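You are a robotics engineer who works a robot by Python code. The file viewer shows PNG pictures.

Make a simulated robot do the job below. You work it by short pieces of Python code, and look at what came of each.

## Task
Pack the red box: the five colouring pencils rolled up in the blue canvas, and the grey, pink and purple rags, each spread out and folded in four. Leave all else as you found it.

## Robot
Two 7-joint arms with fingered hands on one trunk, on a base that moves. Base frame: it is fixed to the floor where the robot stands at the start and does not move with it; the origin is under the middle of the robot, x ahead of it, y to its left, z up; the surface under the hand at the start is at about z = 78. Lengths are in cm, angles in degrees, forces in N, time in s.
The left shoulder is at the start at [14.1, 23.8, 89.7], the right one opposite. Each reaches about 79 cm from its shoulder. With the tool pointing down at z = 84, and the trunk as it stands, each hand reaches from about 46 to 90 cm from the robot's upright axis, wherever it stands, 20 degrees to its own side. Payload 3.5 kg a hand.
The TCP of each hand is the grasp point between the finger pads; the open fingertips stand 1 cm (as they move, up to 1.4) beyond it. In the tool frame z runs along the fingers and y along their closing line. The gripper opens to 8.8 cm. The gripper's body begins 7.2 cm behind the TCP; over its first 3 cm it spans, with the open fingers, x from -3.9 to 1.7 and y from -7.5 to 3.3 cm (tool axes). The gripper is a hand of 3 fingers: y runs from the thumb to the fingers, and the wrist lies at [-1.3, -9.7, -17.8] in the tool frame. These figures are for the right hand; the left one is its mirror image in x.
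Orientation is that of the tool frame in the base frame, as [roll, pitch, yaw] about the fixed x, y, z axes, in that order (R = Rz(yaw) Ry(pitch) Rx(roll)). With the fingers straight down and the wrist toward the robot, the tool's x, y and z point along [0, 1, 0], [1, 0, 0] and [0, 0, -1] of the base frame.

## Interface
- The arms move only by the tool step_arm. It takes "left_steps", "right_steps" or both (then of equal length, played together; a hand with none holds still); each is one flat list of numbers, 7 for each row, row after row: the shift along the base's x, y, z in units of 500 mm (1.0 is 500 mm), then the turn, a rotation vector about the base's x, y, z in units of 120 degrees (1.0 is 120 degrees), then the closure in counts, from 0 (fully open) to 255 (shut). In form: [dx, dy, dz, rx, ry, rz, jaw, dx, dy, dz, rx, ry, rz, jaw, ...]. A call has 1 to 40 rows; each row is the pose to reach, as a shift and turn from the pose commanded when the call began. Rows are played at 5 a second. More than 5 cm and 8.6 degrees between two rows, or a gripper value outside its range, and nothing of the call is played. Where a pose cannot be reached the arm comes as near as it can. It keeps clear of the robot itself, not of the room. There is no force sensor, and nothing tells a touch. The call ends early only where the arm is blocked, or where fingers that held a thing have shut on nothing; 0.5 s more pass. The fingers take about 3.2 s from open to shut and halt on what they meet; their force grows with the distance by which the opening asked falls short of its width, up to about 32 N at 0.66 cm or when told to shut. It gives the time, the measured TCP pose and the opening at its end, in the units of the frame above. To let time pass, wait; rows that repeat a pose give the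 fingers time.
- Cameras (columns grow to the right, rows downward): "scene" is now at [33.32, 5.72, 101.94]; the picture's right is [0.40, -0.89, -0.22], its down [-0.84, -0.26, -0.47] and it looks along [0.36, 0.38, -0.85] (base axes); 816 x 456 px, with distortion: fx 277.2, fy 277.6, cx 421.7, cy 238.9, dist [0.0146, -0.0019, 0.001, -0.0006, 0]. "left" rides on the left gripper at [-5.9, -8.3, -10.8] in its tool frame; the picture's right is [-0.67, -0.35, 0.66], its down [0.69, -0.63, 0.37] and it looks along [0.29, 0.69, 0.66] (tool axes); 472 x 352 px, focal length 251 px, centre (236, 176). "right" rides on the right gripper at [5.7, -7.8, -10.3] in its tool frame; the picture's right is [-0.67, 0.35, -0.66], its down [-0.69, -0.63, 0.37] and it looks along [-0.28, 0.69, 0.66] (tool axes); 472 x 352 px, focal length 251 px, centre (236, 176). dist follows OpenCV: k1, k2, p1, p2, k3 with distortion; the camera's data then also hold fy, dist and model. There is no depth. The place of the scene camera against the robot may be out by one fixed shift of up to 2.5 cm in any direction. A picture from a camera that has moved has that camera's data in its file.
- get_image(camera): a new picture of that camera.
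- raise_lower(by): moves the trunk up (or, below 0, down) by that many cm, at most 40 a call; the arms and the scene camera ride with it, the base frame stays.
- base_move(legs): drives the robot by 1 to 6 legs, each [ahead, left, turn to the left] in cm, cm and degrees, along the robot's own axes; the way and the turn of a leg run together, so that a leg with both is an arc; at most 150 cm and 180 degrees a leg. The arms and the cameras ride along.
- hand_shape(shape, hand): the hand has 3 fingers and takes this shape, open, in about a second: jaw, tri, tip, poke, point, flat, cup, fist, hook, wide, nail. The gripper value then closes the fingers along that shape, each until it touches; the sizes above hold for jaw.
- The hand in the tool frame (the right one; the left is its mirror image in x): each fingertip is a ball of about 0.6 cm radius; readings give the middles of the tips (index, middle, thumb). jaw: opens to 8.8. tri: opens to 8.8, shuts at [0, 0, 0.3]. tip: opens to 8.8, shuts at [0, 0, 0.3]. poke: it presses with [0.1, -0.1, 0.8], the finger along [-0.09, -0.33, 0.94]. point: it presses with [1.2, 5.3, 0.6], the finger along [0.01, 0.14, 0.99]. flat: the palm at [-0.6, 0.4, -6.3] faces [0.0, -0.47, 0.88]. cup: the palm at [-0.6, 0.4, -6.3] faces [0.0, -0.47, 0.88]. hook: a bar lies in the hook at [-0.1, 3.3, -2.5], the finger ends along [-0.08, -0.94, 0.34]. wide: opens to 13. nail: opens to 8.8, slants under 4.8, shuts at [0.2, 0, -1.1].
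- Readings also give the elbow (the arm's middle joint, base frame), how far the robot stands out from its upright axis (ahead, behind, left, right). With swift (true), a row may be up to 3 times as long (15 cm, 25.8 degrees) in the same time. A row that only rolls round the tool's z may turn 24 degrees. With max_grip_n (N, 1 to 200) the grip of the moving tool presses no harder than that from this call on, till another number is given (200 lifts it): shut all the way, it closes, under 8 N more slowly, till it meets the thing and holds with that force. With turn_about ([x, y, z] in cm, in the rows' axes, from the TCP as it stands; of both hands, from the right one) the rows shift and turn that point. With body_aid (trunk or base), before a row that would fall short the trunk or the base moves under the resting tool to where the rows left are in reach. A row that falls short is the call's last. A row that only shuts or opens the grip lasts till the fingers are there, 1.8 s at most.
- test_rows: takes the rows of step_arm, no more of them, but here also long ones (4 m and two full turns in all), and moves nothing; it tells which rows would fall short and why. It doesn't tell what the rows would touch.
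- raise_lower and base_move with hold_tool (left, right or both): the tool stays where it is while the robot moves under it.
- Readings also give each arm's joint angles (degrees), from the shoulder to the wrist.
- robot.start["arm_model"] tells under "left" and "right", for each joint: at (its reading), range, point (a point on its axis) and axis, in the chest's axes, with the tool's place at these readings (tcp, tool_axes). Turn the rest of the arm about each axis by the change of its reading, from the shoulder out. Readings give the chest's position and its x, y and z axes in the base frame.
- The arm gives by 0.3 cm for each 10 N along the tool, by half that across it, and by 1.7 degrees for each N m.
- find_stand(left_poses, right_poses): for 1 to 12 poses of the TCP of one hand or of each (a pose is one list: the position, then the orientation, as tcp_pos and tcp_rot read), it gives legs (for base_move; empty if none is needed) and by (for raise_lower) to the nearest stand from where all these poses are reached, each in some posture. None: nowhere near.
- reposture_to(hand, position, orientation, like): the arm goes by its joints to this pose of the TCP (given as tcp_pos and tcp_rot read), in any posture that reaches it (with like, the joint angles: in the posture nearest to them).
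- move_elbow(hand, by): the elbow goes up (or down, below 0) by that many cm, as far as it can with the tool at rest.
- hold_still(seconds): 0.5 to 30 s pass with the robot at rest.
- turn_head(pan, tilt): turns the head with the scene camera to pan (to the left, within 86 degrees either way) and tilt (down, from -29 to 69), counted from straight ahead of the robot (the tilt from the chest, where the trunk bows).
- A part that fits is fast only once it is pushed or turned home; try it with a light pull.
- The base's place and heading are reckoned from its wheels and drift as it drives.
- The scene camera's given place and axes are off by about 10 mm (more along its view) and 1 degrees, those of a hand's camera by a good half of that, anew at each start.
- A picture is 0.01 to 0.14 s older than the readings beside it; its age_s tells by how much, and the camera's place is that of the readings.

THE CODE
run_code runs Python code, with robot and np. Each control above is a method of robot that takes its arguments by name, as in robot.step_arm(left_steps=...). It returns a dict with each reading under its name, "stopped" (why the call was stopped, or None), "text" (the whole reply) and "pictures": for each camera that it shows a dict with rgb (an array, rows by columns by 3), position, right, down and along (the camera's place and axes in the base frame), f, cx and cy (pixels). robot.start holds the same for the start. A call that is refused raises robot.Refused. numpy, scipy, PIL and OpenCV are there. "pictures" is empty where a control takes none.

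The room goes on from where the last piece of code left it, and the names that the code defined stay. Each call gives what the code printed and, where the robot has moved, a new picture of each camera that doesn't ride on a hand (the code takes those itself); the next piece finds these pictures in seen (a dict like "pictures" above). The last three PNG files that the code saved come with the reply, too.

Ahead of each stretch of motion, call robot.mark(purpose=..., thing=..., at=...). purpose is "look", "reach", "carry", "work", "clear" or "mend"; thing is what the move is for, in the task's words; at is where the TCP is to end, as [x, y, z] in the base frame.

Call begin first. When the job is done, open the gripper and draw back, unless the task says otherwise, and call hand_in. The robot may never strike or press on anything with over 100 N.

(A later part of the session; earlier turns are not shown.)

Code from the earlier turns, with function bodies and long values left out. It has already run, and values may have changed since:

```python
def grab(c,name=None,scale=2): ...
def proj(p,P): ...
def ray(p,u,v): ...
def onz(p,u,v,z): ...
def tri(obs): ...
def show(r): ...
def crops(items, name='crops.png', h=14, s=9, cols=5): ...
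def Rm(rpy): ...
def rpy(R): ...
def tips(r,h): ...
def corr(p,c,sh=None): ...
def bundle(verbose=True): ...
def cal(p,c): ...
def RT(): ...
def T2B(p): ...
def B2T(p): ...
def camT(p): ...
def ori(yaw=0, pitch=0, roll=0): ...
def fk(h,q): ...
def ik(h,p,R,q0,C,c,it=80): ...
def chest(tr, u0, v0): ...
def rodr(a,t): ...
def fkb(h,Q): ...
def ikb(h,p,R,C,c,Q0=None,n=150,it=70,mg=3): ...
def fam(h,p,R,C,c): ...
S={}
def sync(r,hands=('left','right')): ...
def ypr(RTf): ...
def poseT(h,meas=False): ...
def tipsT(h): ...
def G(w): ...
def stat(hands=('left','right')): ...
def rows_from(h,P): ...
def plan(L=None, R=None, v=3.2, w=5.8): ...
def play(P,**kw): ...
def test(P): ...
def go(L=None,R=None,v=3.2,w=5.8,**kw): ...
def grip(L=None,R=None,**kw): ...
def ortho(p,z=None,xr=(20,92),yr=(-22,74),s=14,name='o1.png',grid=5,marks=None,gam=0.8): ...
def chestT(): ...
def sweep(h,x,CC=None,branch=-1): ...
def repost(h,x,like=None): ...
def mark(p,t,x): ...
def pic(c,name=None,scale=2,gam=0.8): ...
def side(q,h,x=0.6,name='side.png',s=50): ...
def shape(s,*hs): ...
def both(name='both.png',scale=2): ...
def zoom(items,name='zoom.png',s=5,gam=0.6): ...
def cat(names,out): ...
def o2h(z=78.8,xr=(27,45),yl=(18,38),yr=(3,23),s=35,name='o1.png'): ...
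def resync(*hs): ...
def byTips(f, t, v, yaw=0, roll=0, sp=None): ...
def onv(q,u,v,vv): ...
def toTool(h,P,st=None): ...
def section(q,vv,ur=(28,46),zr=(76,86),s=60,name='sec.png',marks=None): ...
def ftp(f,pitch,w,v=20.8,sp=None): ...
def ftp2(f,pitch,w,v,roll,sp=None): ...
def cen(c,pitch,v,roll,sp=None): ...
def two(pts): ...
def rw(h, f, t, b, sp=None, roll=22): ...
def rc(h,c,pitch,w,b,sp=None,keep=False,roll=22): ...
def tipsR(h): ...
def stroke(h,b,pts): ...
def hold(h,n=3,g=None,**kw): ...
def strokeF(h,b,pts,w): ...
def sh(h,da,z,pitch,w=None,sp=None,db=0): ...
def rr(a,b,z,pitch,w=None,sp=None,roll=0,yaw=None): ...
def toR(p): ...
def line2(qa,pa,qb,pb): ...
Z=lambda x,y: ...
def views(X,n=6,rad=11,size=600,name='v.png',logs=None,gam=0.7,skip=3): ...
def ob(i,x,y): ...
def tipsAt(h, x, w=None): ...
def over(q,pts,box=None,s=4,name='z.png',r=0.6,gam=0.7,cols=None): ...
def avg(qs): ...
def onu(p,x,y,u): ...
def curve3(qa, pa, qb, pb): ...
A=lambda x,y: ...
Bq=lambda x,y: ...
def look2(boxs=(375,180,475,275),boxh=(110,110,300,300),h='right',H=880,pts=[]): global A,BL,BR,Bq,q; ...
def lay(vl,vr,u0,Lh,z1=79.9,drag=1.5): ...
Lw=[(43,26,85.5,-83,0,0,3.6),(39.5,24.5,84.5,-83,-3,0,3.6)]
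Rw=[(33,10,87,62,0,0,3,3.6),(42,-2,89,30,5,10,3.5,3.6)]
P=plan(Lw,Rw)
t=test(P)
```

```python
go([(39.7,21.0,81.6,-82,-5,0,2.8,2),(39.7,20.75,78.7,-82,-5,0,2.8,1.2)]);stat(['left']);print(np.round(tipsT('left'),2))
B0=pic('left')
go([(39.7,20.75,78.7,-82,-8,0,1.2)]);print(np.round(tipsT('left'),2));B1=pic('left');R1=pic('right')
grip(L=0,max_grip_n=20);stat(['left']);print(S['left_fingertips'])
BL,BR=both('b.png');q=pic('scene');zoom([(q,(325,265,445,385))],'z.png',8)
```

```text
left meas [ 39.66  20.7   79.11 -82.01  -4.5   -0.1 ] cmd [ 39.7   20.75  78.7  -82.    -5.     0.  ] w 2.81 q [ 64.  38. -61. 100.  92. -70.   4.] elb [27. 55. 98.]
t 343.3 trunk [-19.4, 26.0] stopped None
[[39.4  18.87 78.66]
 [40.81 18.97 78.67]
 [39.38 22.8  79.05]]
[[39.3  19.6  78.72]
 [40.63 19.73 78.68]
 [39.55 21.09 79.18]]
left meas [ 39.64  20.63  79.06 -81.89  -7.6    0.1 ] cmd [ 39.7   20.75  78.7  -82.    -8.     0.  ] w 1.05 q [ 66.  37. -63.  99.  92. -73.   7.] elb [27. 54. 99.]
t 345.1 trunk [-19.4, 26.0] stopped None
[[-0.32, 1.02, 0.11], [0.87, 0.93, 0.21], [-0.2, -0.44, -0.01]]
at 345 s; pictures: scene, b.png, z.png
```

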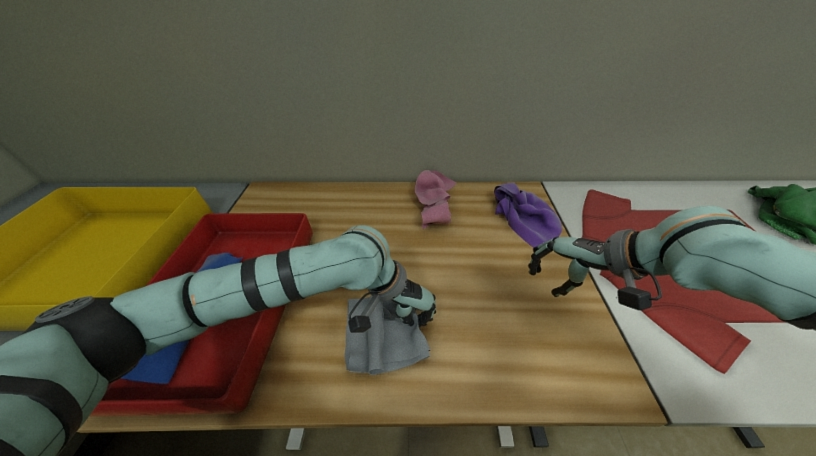

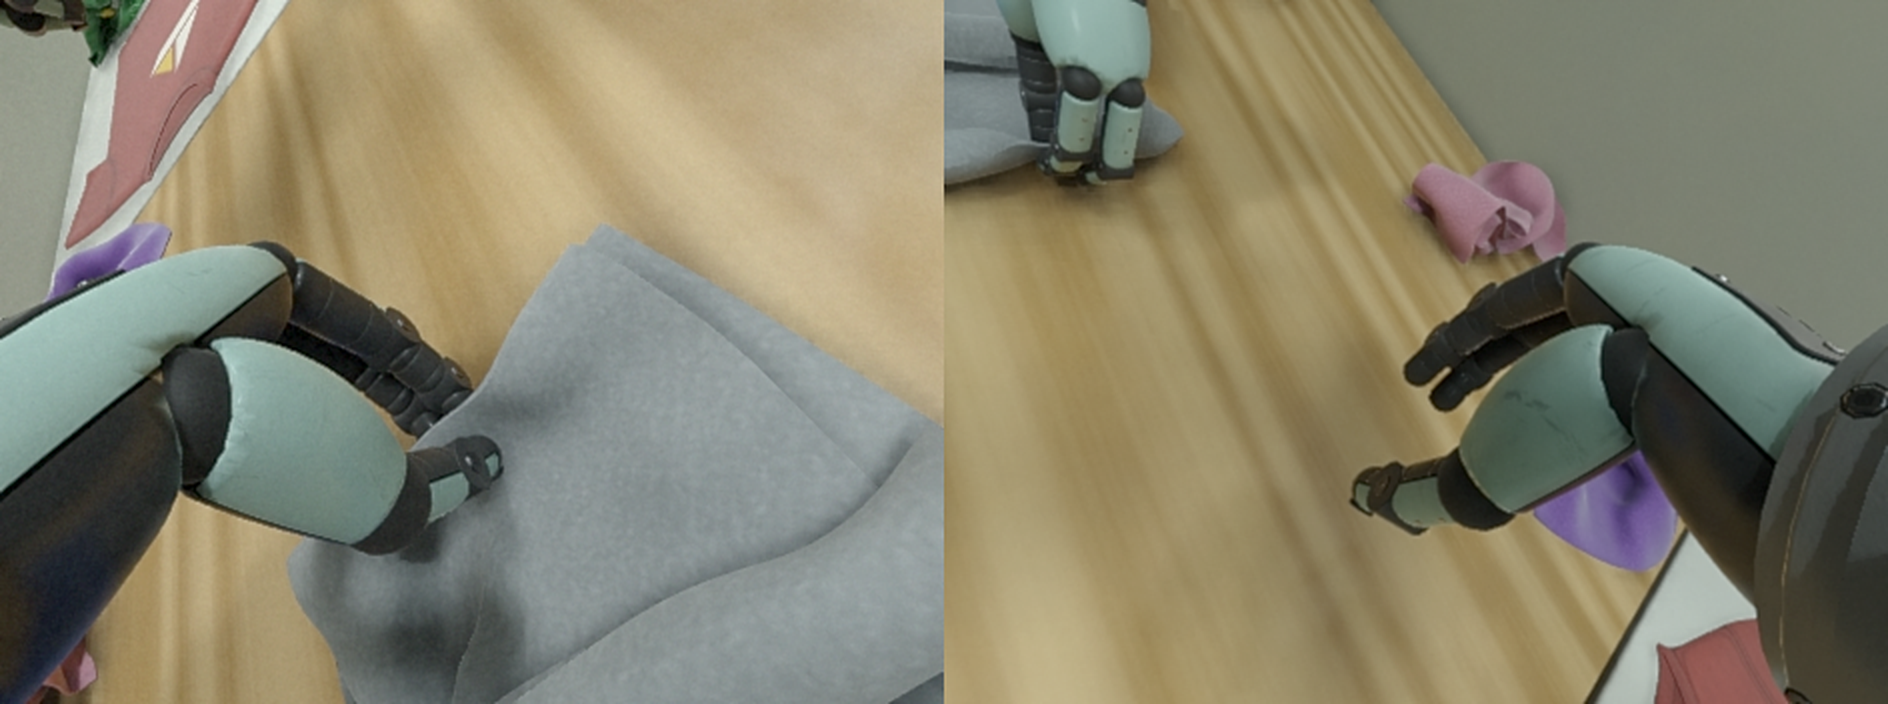

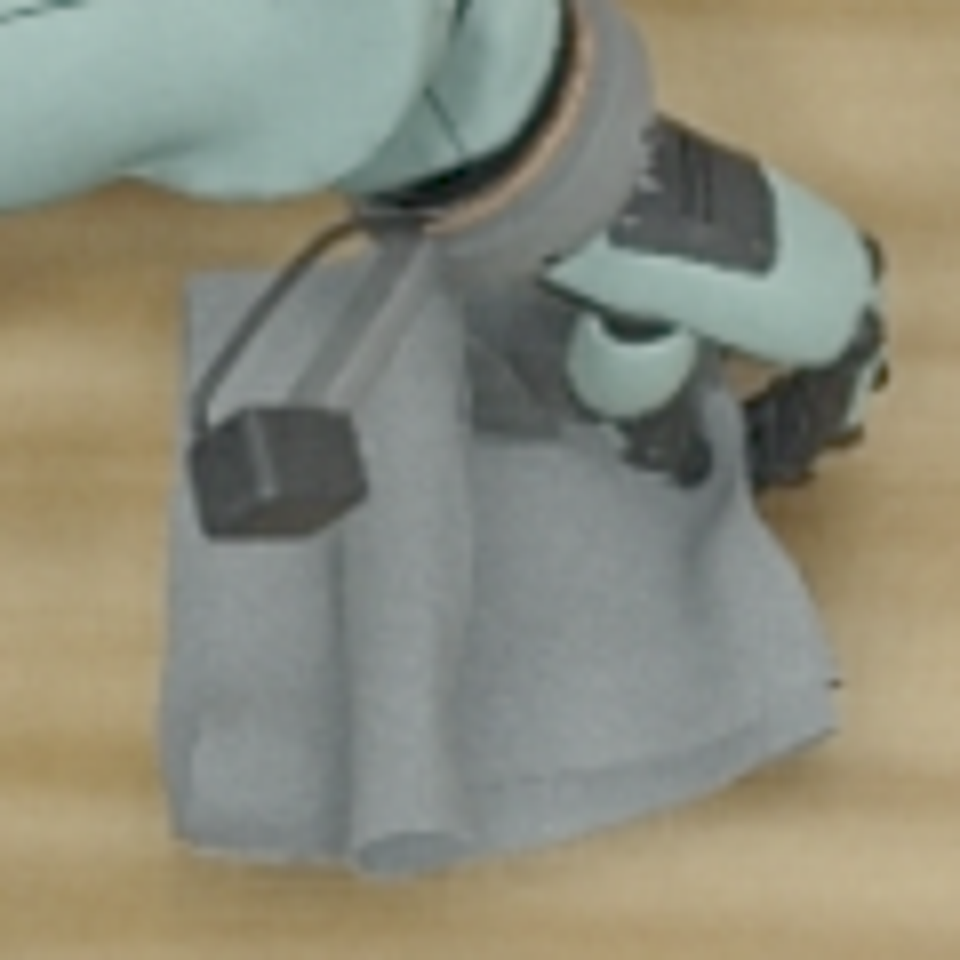

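```python
mark('carry','grey rag',(50,54,80.5))
go([(39.7,21.2,81,-82,-5,0,None,1.2),(39.5,25,88,-82,0,0,None,2),(41,28,95.5,-72,0,0,None,2.4)]);stat(['left']);print(S['left_fingertips'])
BL,BR=both('b.png');q=pic('scene');zoom([(q,(290,200,450,380))],'z.png',5.5)
```

```text
left meas [ 41.01  28.06  95.58 -71.8    0.2   -0.1 ] cmd [ 41.   28.   95.5 -72.   -0.    0. ] w 0.51 q [ 73.  60. -51. 114. 111. -75.  16.] elb [ 25.  63. 109.]
t 347.5 trunk [-19.4, 26.0] stopped None
[[-0.45, 0.94, 0.32], [0.75, 0.89, 0.29], [-0.07, -0.46, 0.05]]
at 348 s; pictures: scene, b.png, z.png
```

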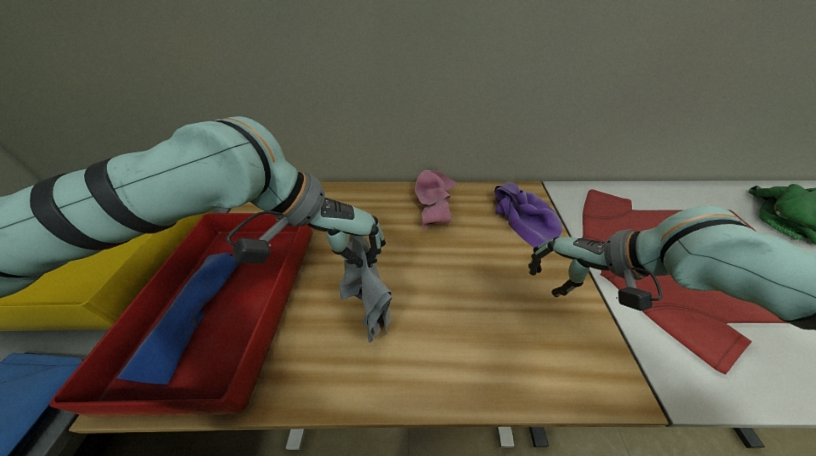

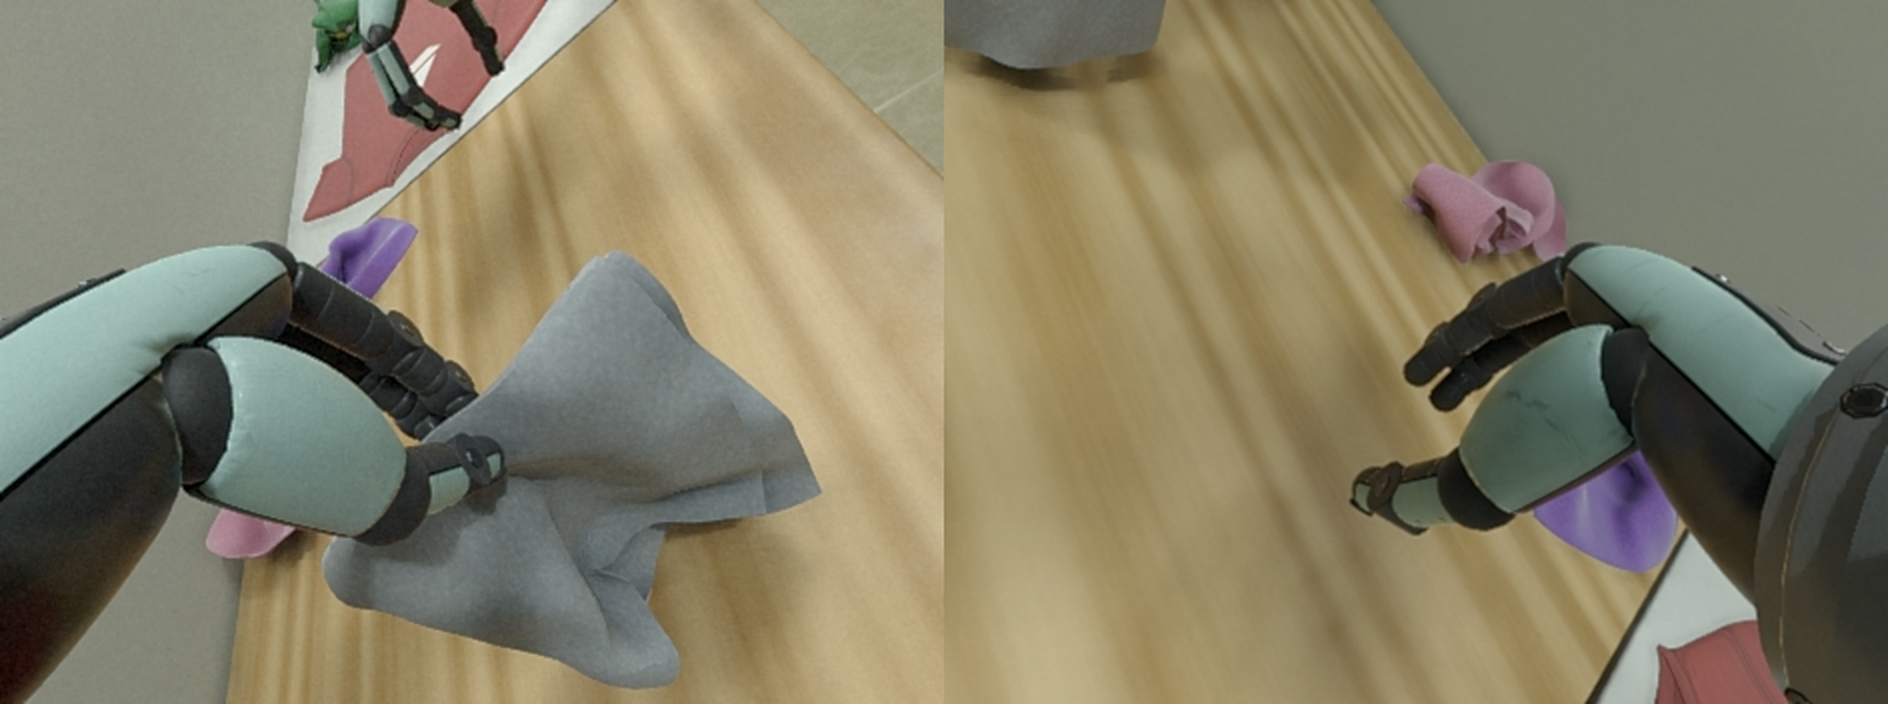

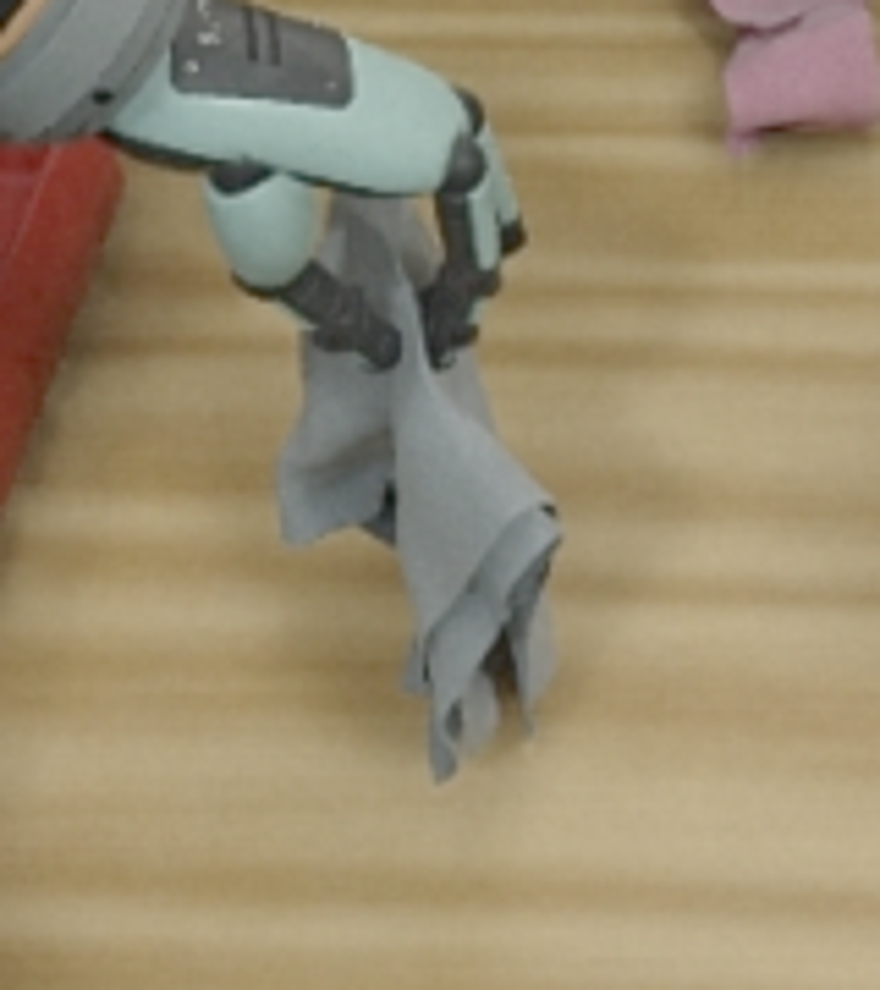

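```python
Lw=[(41.5,38,102,-45,0,0,None),(42,54,102,-5,0,0,None),(42.3,55,96,0,0,0,None,2.2)]
L2=[(44,54.9,92.8,0,-2,0,None,1.8),(49,54.7,87.8,0,-6,0,None,2),(54,54.6,83.5,0,-11,0,None,2),(57,54.5,81,0,-15,0,None,1.6)]
P=plan(Lw+L2);t=test(P);print(len(P['left']),t)
if t.startswith('every'):
    go(Lw);stat(['left'])
    BL,BR=both('b.png');q=pic('scene');zoom([(q,(100,170,330,400))],'z.png',4.5)
```

```text
26 every row is in reach
left fingertips at the last pose, as now bent (base frame): [[45.2, 65.0, 80.5], [44.9, 66.2, 80.5], [43.9, 65.1, 81.0]]
left meas [42.33 55.12 95.96 -0.2  -0.   -0.  ] cmd [42.3 55.  96.   0.  -0.   0. ] w 0.55 q [ 59. 102. -50. 123.  88. -62.  67.] elb [  9.  72. 118.]
t 353.6 trunk [-19.4, 26.0] stopped None
at 354 s; pictures: scene, b.png, z.png
```

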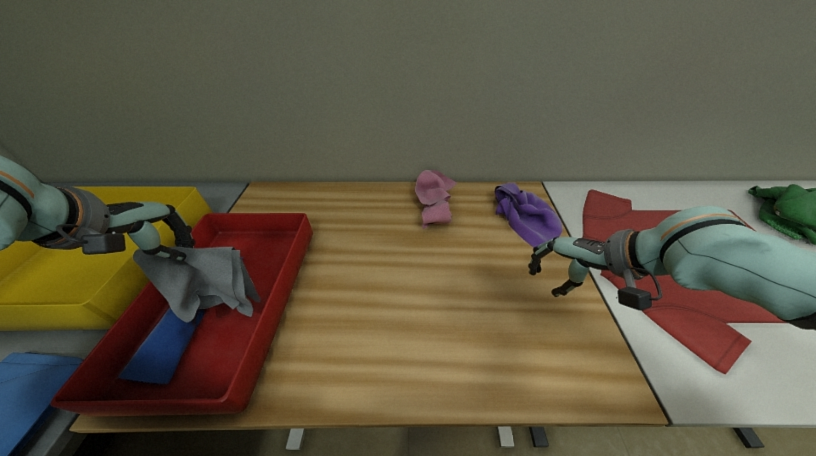

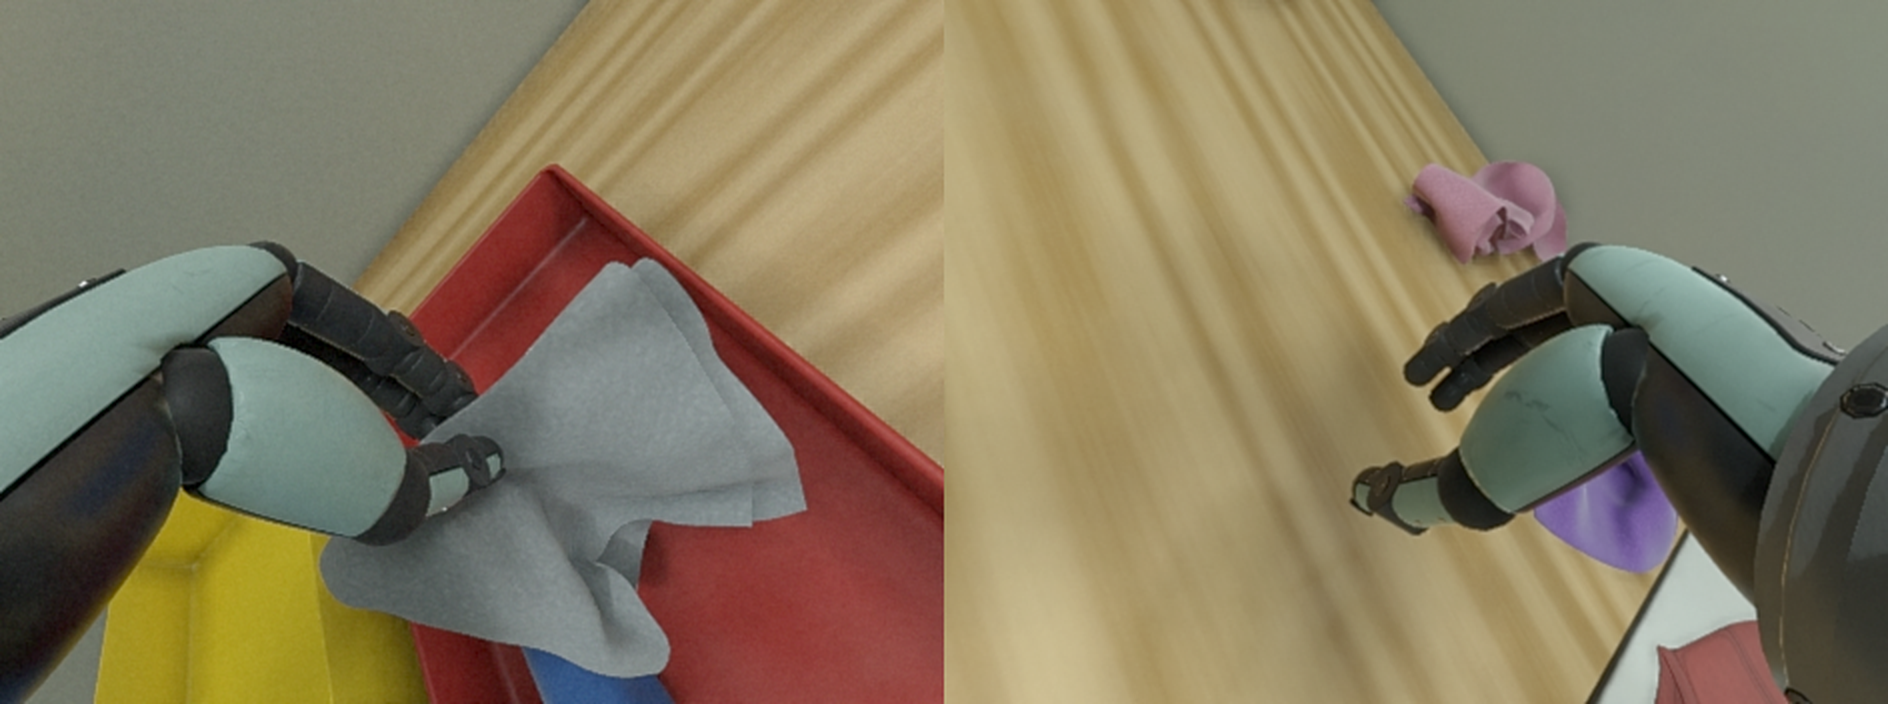

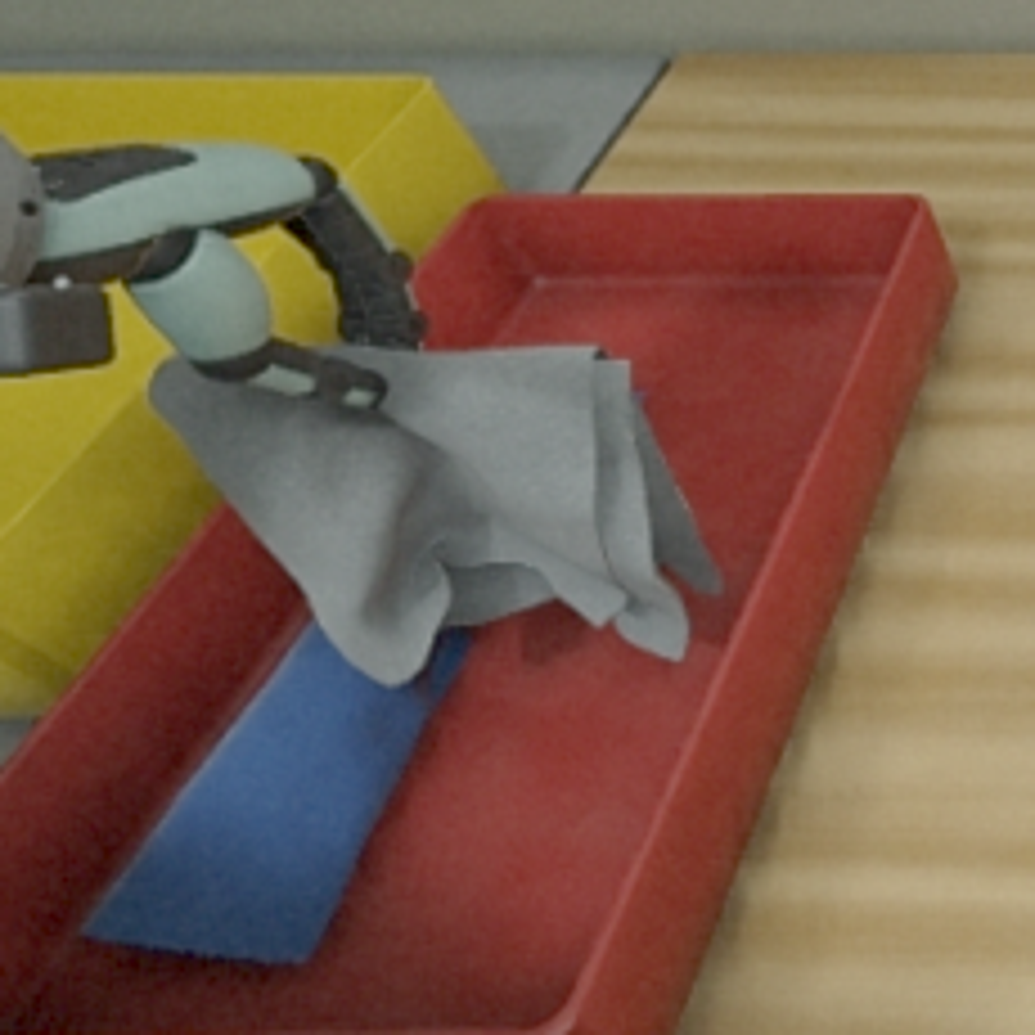

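```python
L2=[(39.5,54.9,94.3,0,0,0,None,1.6),(43,54.8,91.3,0,-2,0,None,1.8),(48.5,54.7,87.3,0,-6,0,None,2),(54,54.6,83.5,0,-11,0,None,2),(57,54.5,81.3,0,-15,0,None,1.6)]
P=plan(L2);t=test(P);print(len(P['left']),t)
if t.startswith('every'):
    play(P);stat(['left']);print(np.round(tipsT('left'),1))
    BL,BR=both('b.png');q=pic('scene');zoom([(q,(140,170,330,360))],'z.png',5)
```

```text
14 every row is in reach
left fingertips at the last pose, as now bent (base frame): [[45.2, 65.0, 80.8], [44.9, 66.2, 80.8], [43.9, 65.1, 81.3]]
left meas [ 56.97  54.63  81.28   0.1  -15.1   -0.  ] cmd [ 57.   54.5  81.3  -0.  -15.    0. ] w 0.55 q [ 67.  59. -58.  67.  92. -72.  43.] elb [ 24.  63. 106.]
t 357.8 trunk [-19.4, 26.0] stopped None
[[57.7 54.1 80.7]
 [57.7 55.4 80.8]
 [56.5 54.6 81.4]]
at 358 s; pictures: scene, b.png, z.png
```

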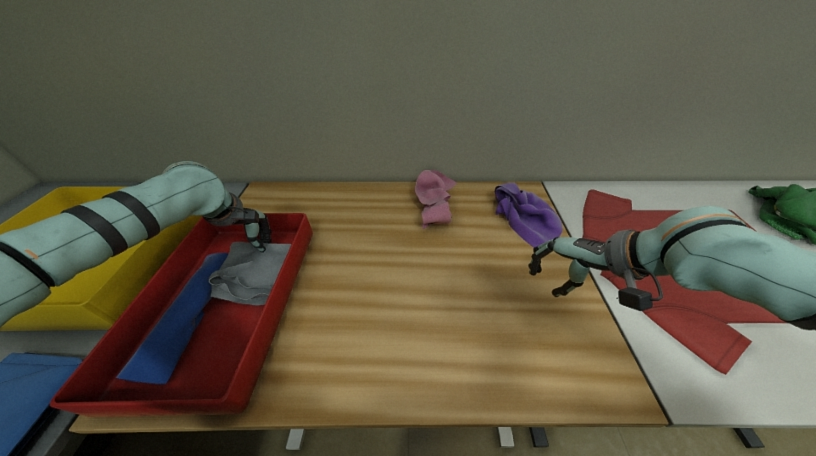

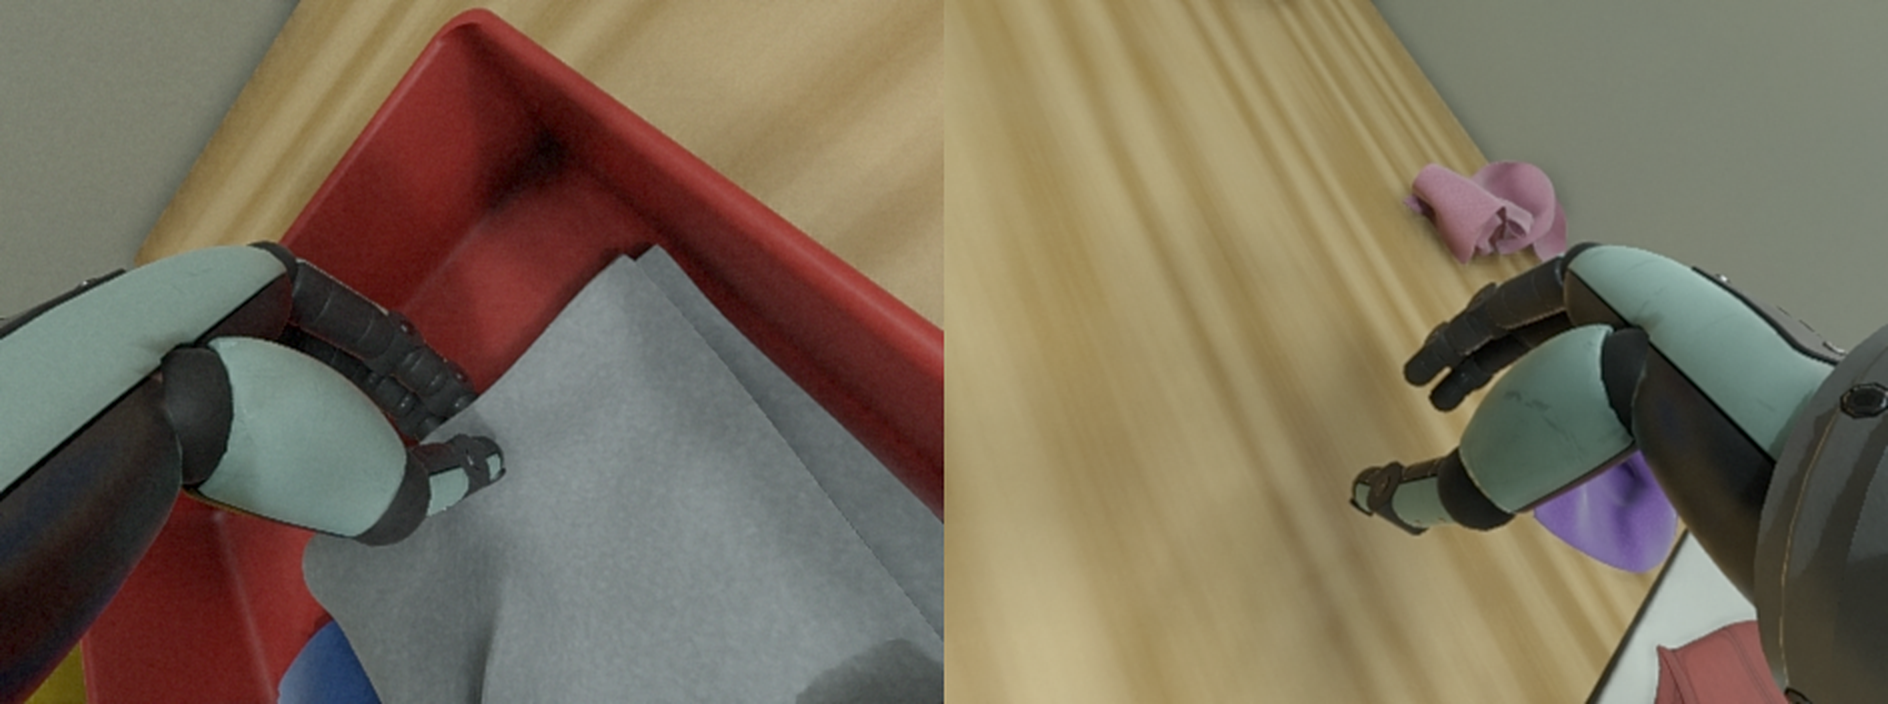

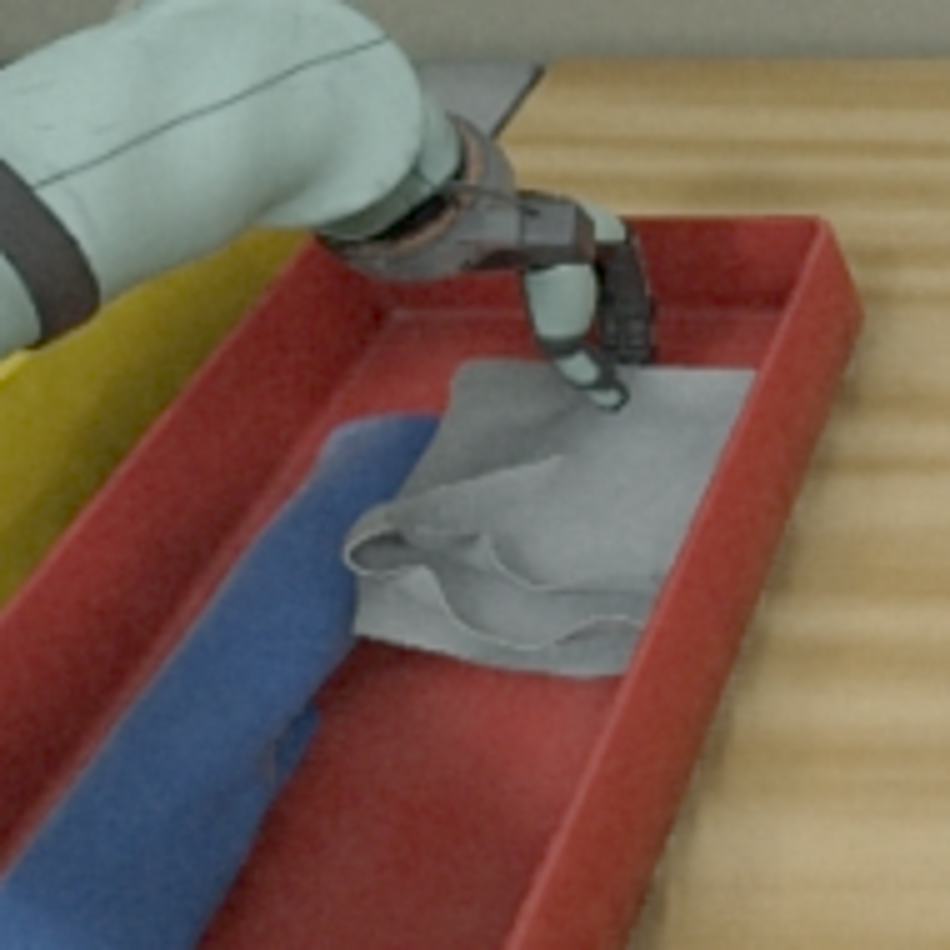

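```python
go([(57.2,54.5,80.4,0,-14,0,None,1.2)]);mark('clear','grey rag',(50,50,92))
go([(57.3,54.5,80.7,0,-12,0,2.4,1.2),(57.8,54.5,83.5,0,-8,0,3.0,1.5),(54,53.5,89,0,-3,0,3.4,2.5),(50,51,92,-5,0,0,3.4,2.5)]);stat(['left'])
BL,BR=both('b.png');q=pic('scene');zoom([(q,(170,200,320,330))],'z.png',7);ortho(BL,z=79.6,xr=(38,64),yr=(44,68),s=36,name='o1.png',grid=2)
```

```text
left meas [49.96 51.1  91.97 -4.8   0.2  -0.1 ] cmd [50. 51. 92. -5. -0.  0.] w 3.28 q [ 64.  82. -54. 108.  83. -67.  63.] elb [ 17.  70. 112.]
t 360.9 trunk [-19.4, 26.0] stopped None
at 361 s; pictures: scene, b.png, z.png, o1.png
```

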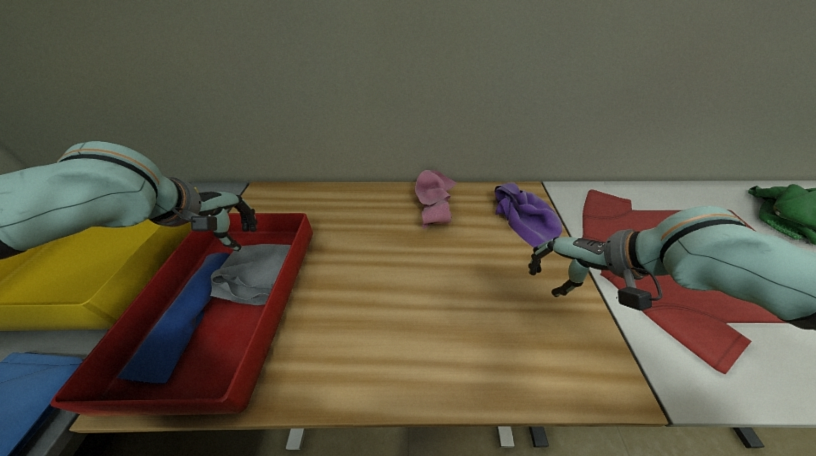

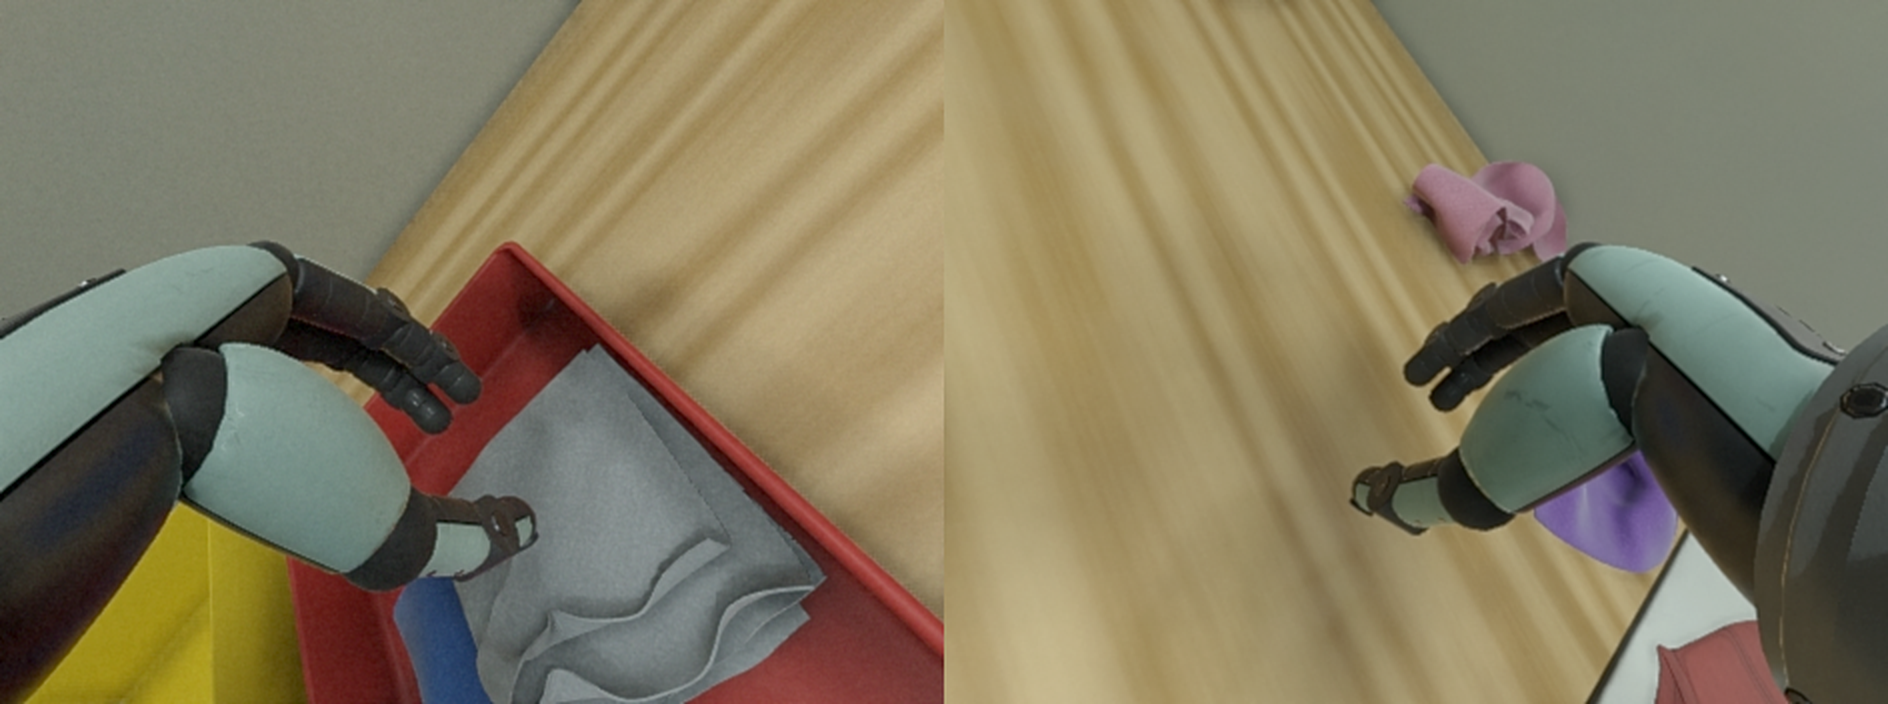

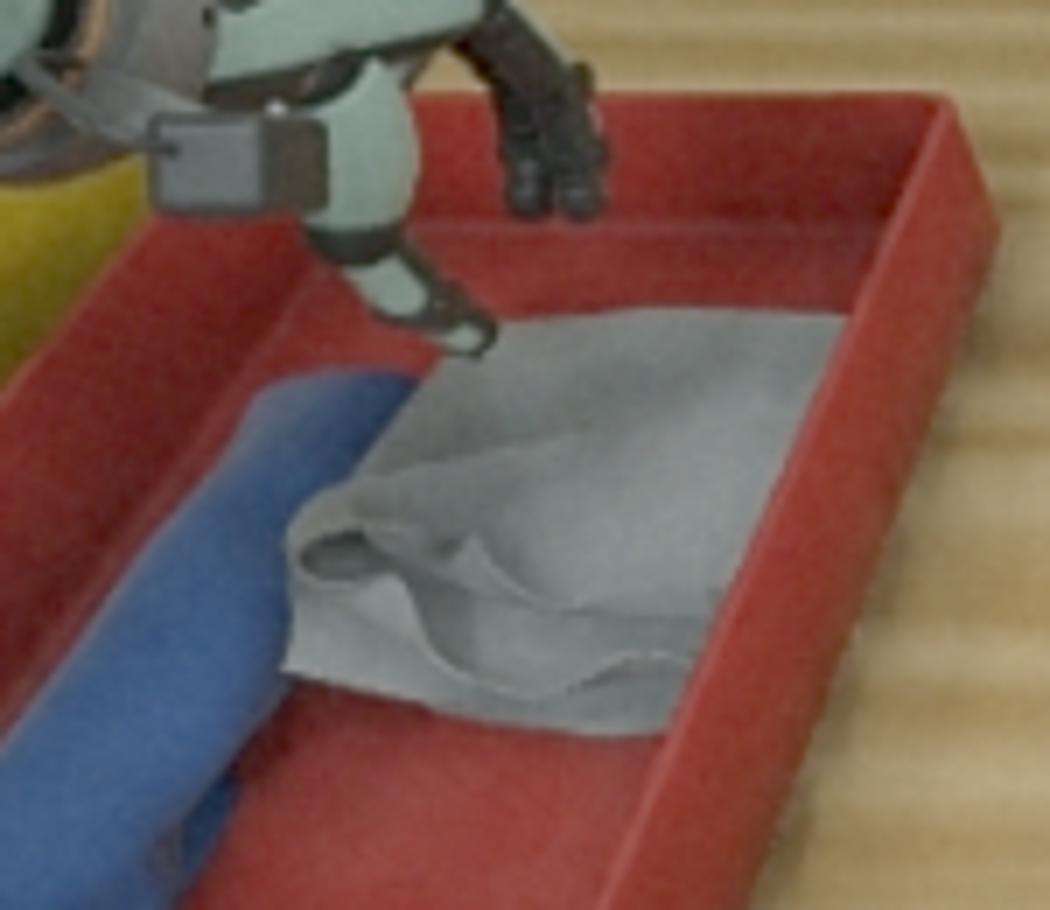

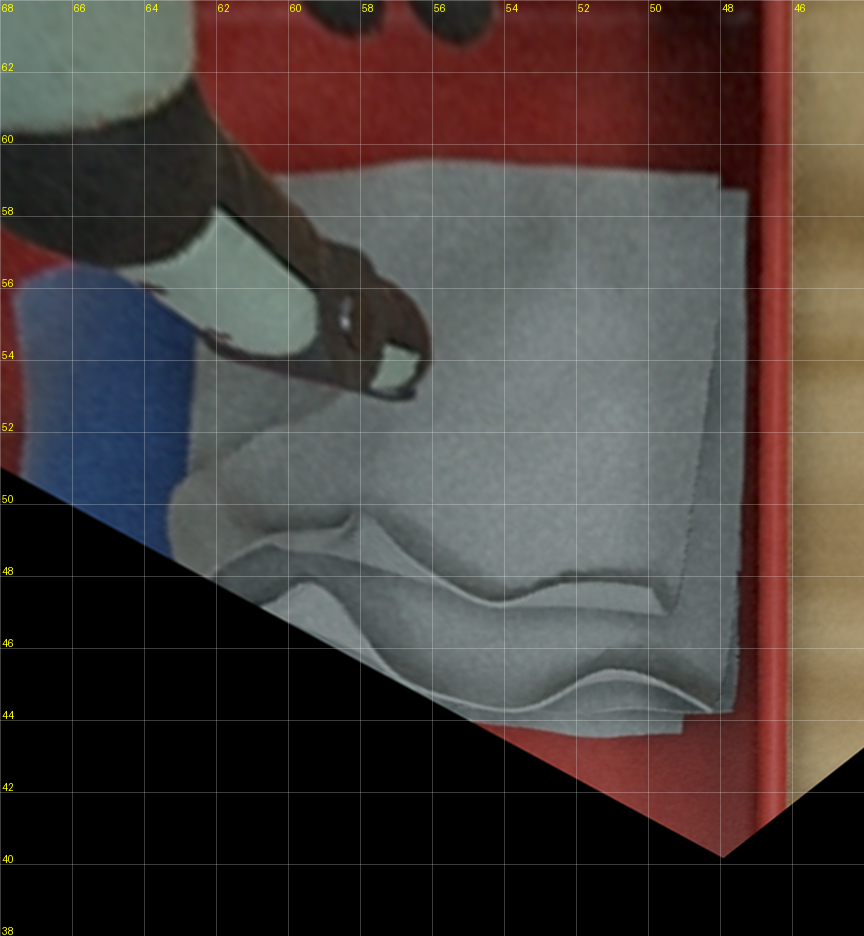

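```python
views((67,18,79),n=9,rad=4.5,skip=5,size=600)
views((74,15,80),n=6,rad=11,skip=9,size=600,name='v2.png')
```

```text
141 left 16 [54. 26. 85.] x0,y0,scale [155.09  19.03   3.76]
13 left 17 [55. 15. 92.] x0,y0,scale [219.09  55.23   4.04]
195 right 22 [51. 13. 93.] x0,y0,scale [87.95 28.01  5.18]
194 left 23 [52. 28. 92.] x0,y0,scale [328.96 -25.08   5.25]
192 right 26 [44. 14. 91.] x0,y0,scale [156.84 -18.68   5.96]
100 left 27 [43. 24. 90.] x0,y0,scale [164.62  17.95   6.19]
8 right 32 [49. -5. 92.] x0,y0,scale [281.54 131.19   7.39]
175 right 34 [ 42.  11. 101.] x0,y0,scale [302.85 164.33   7.88]
106 left 35 [38. 25. 96.] x0,y0,scale [226.09  72.13   8.04]
13 left 22 [55. 15. 92.] x0,y0,scale [ 146.73 -106.7     2.08]
141 left 23 [54. 26. 85.] x0,y0,scale [ 57.85 -25.29   2.2 ]
22 right 24 [61. 11. 99.] x0,y0,scale [-55.42  19.15   2.24]
192 right 31 [44. 14. 91.] x0,y0,scale [158.71 -66.54   2.98]
100 left 34 [43. 24. 90.] x0,y0,scale [ 99.28 -61.67   3.17]
8 right 34 [49. -5. 92.] x0,y0,scale [268.44 129.59   3.23]
at 361 s; pictures: v.png, v2.png
```

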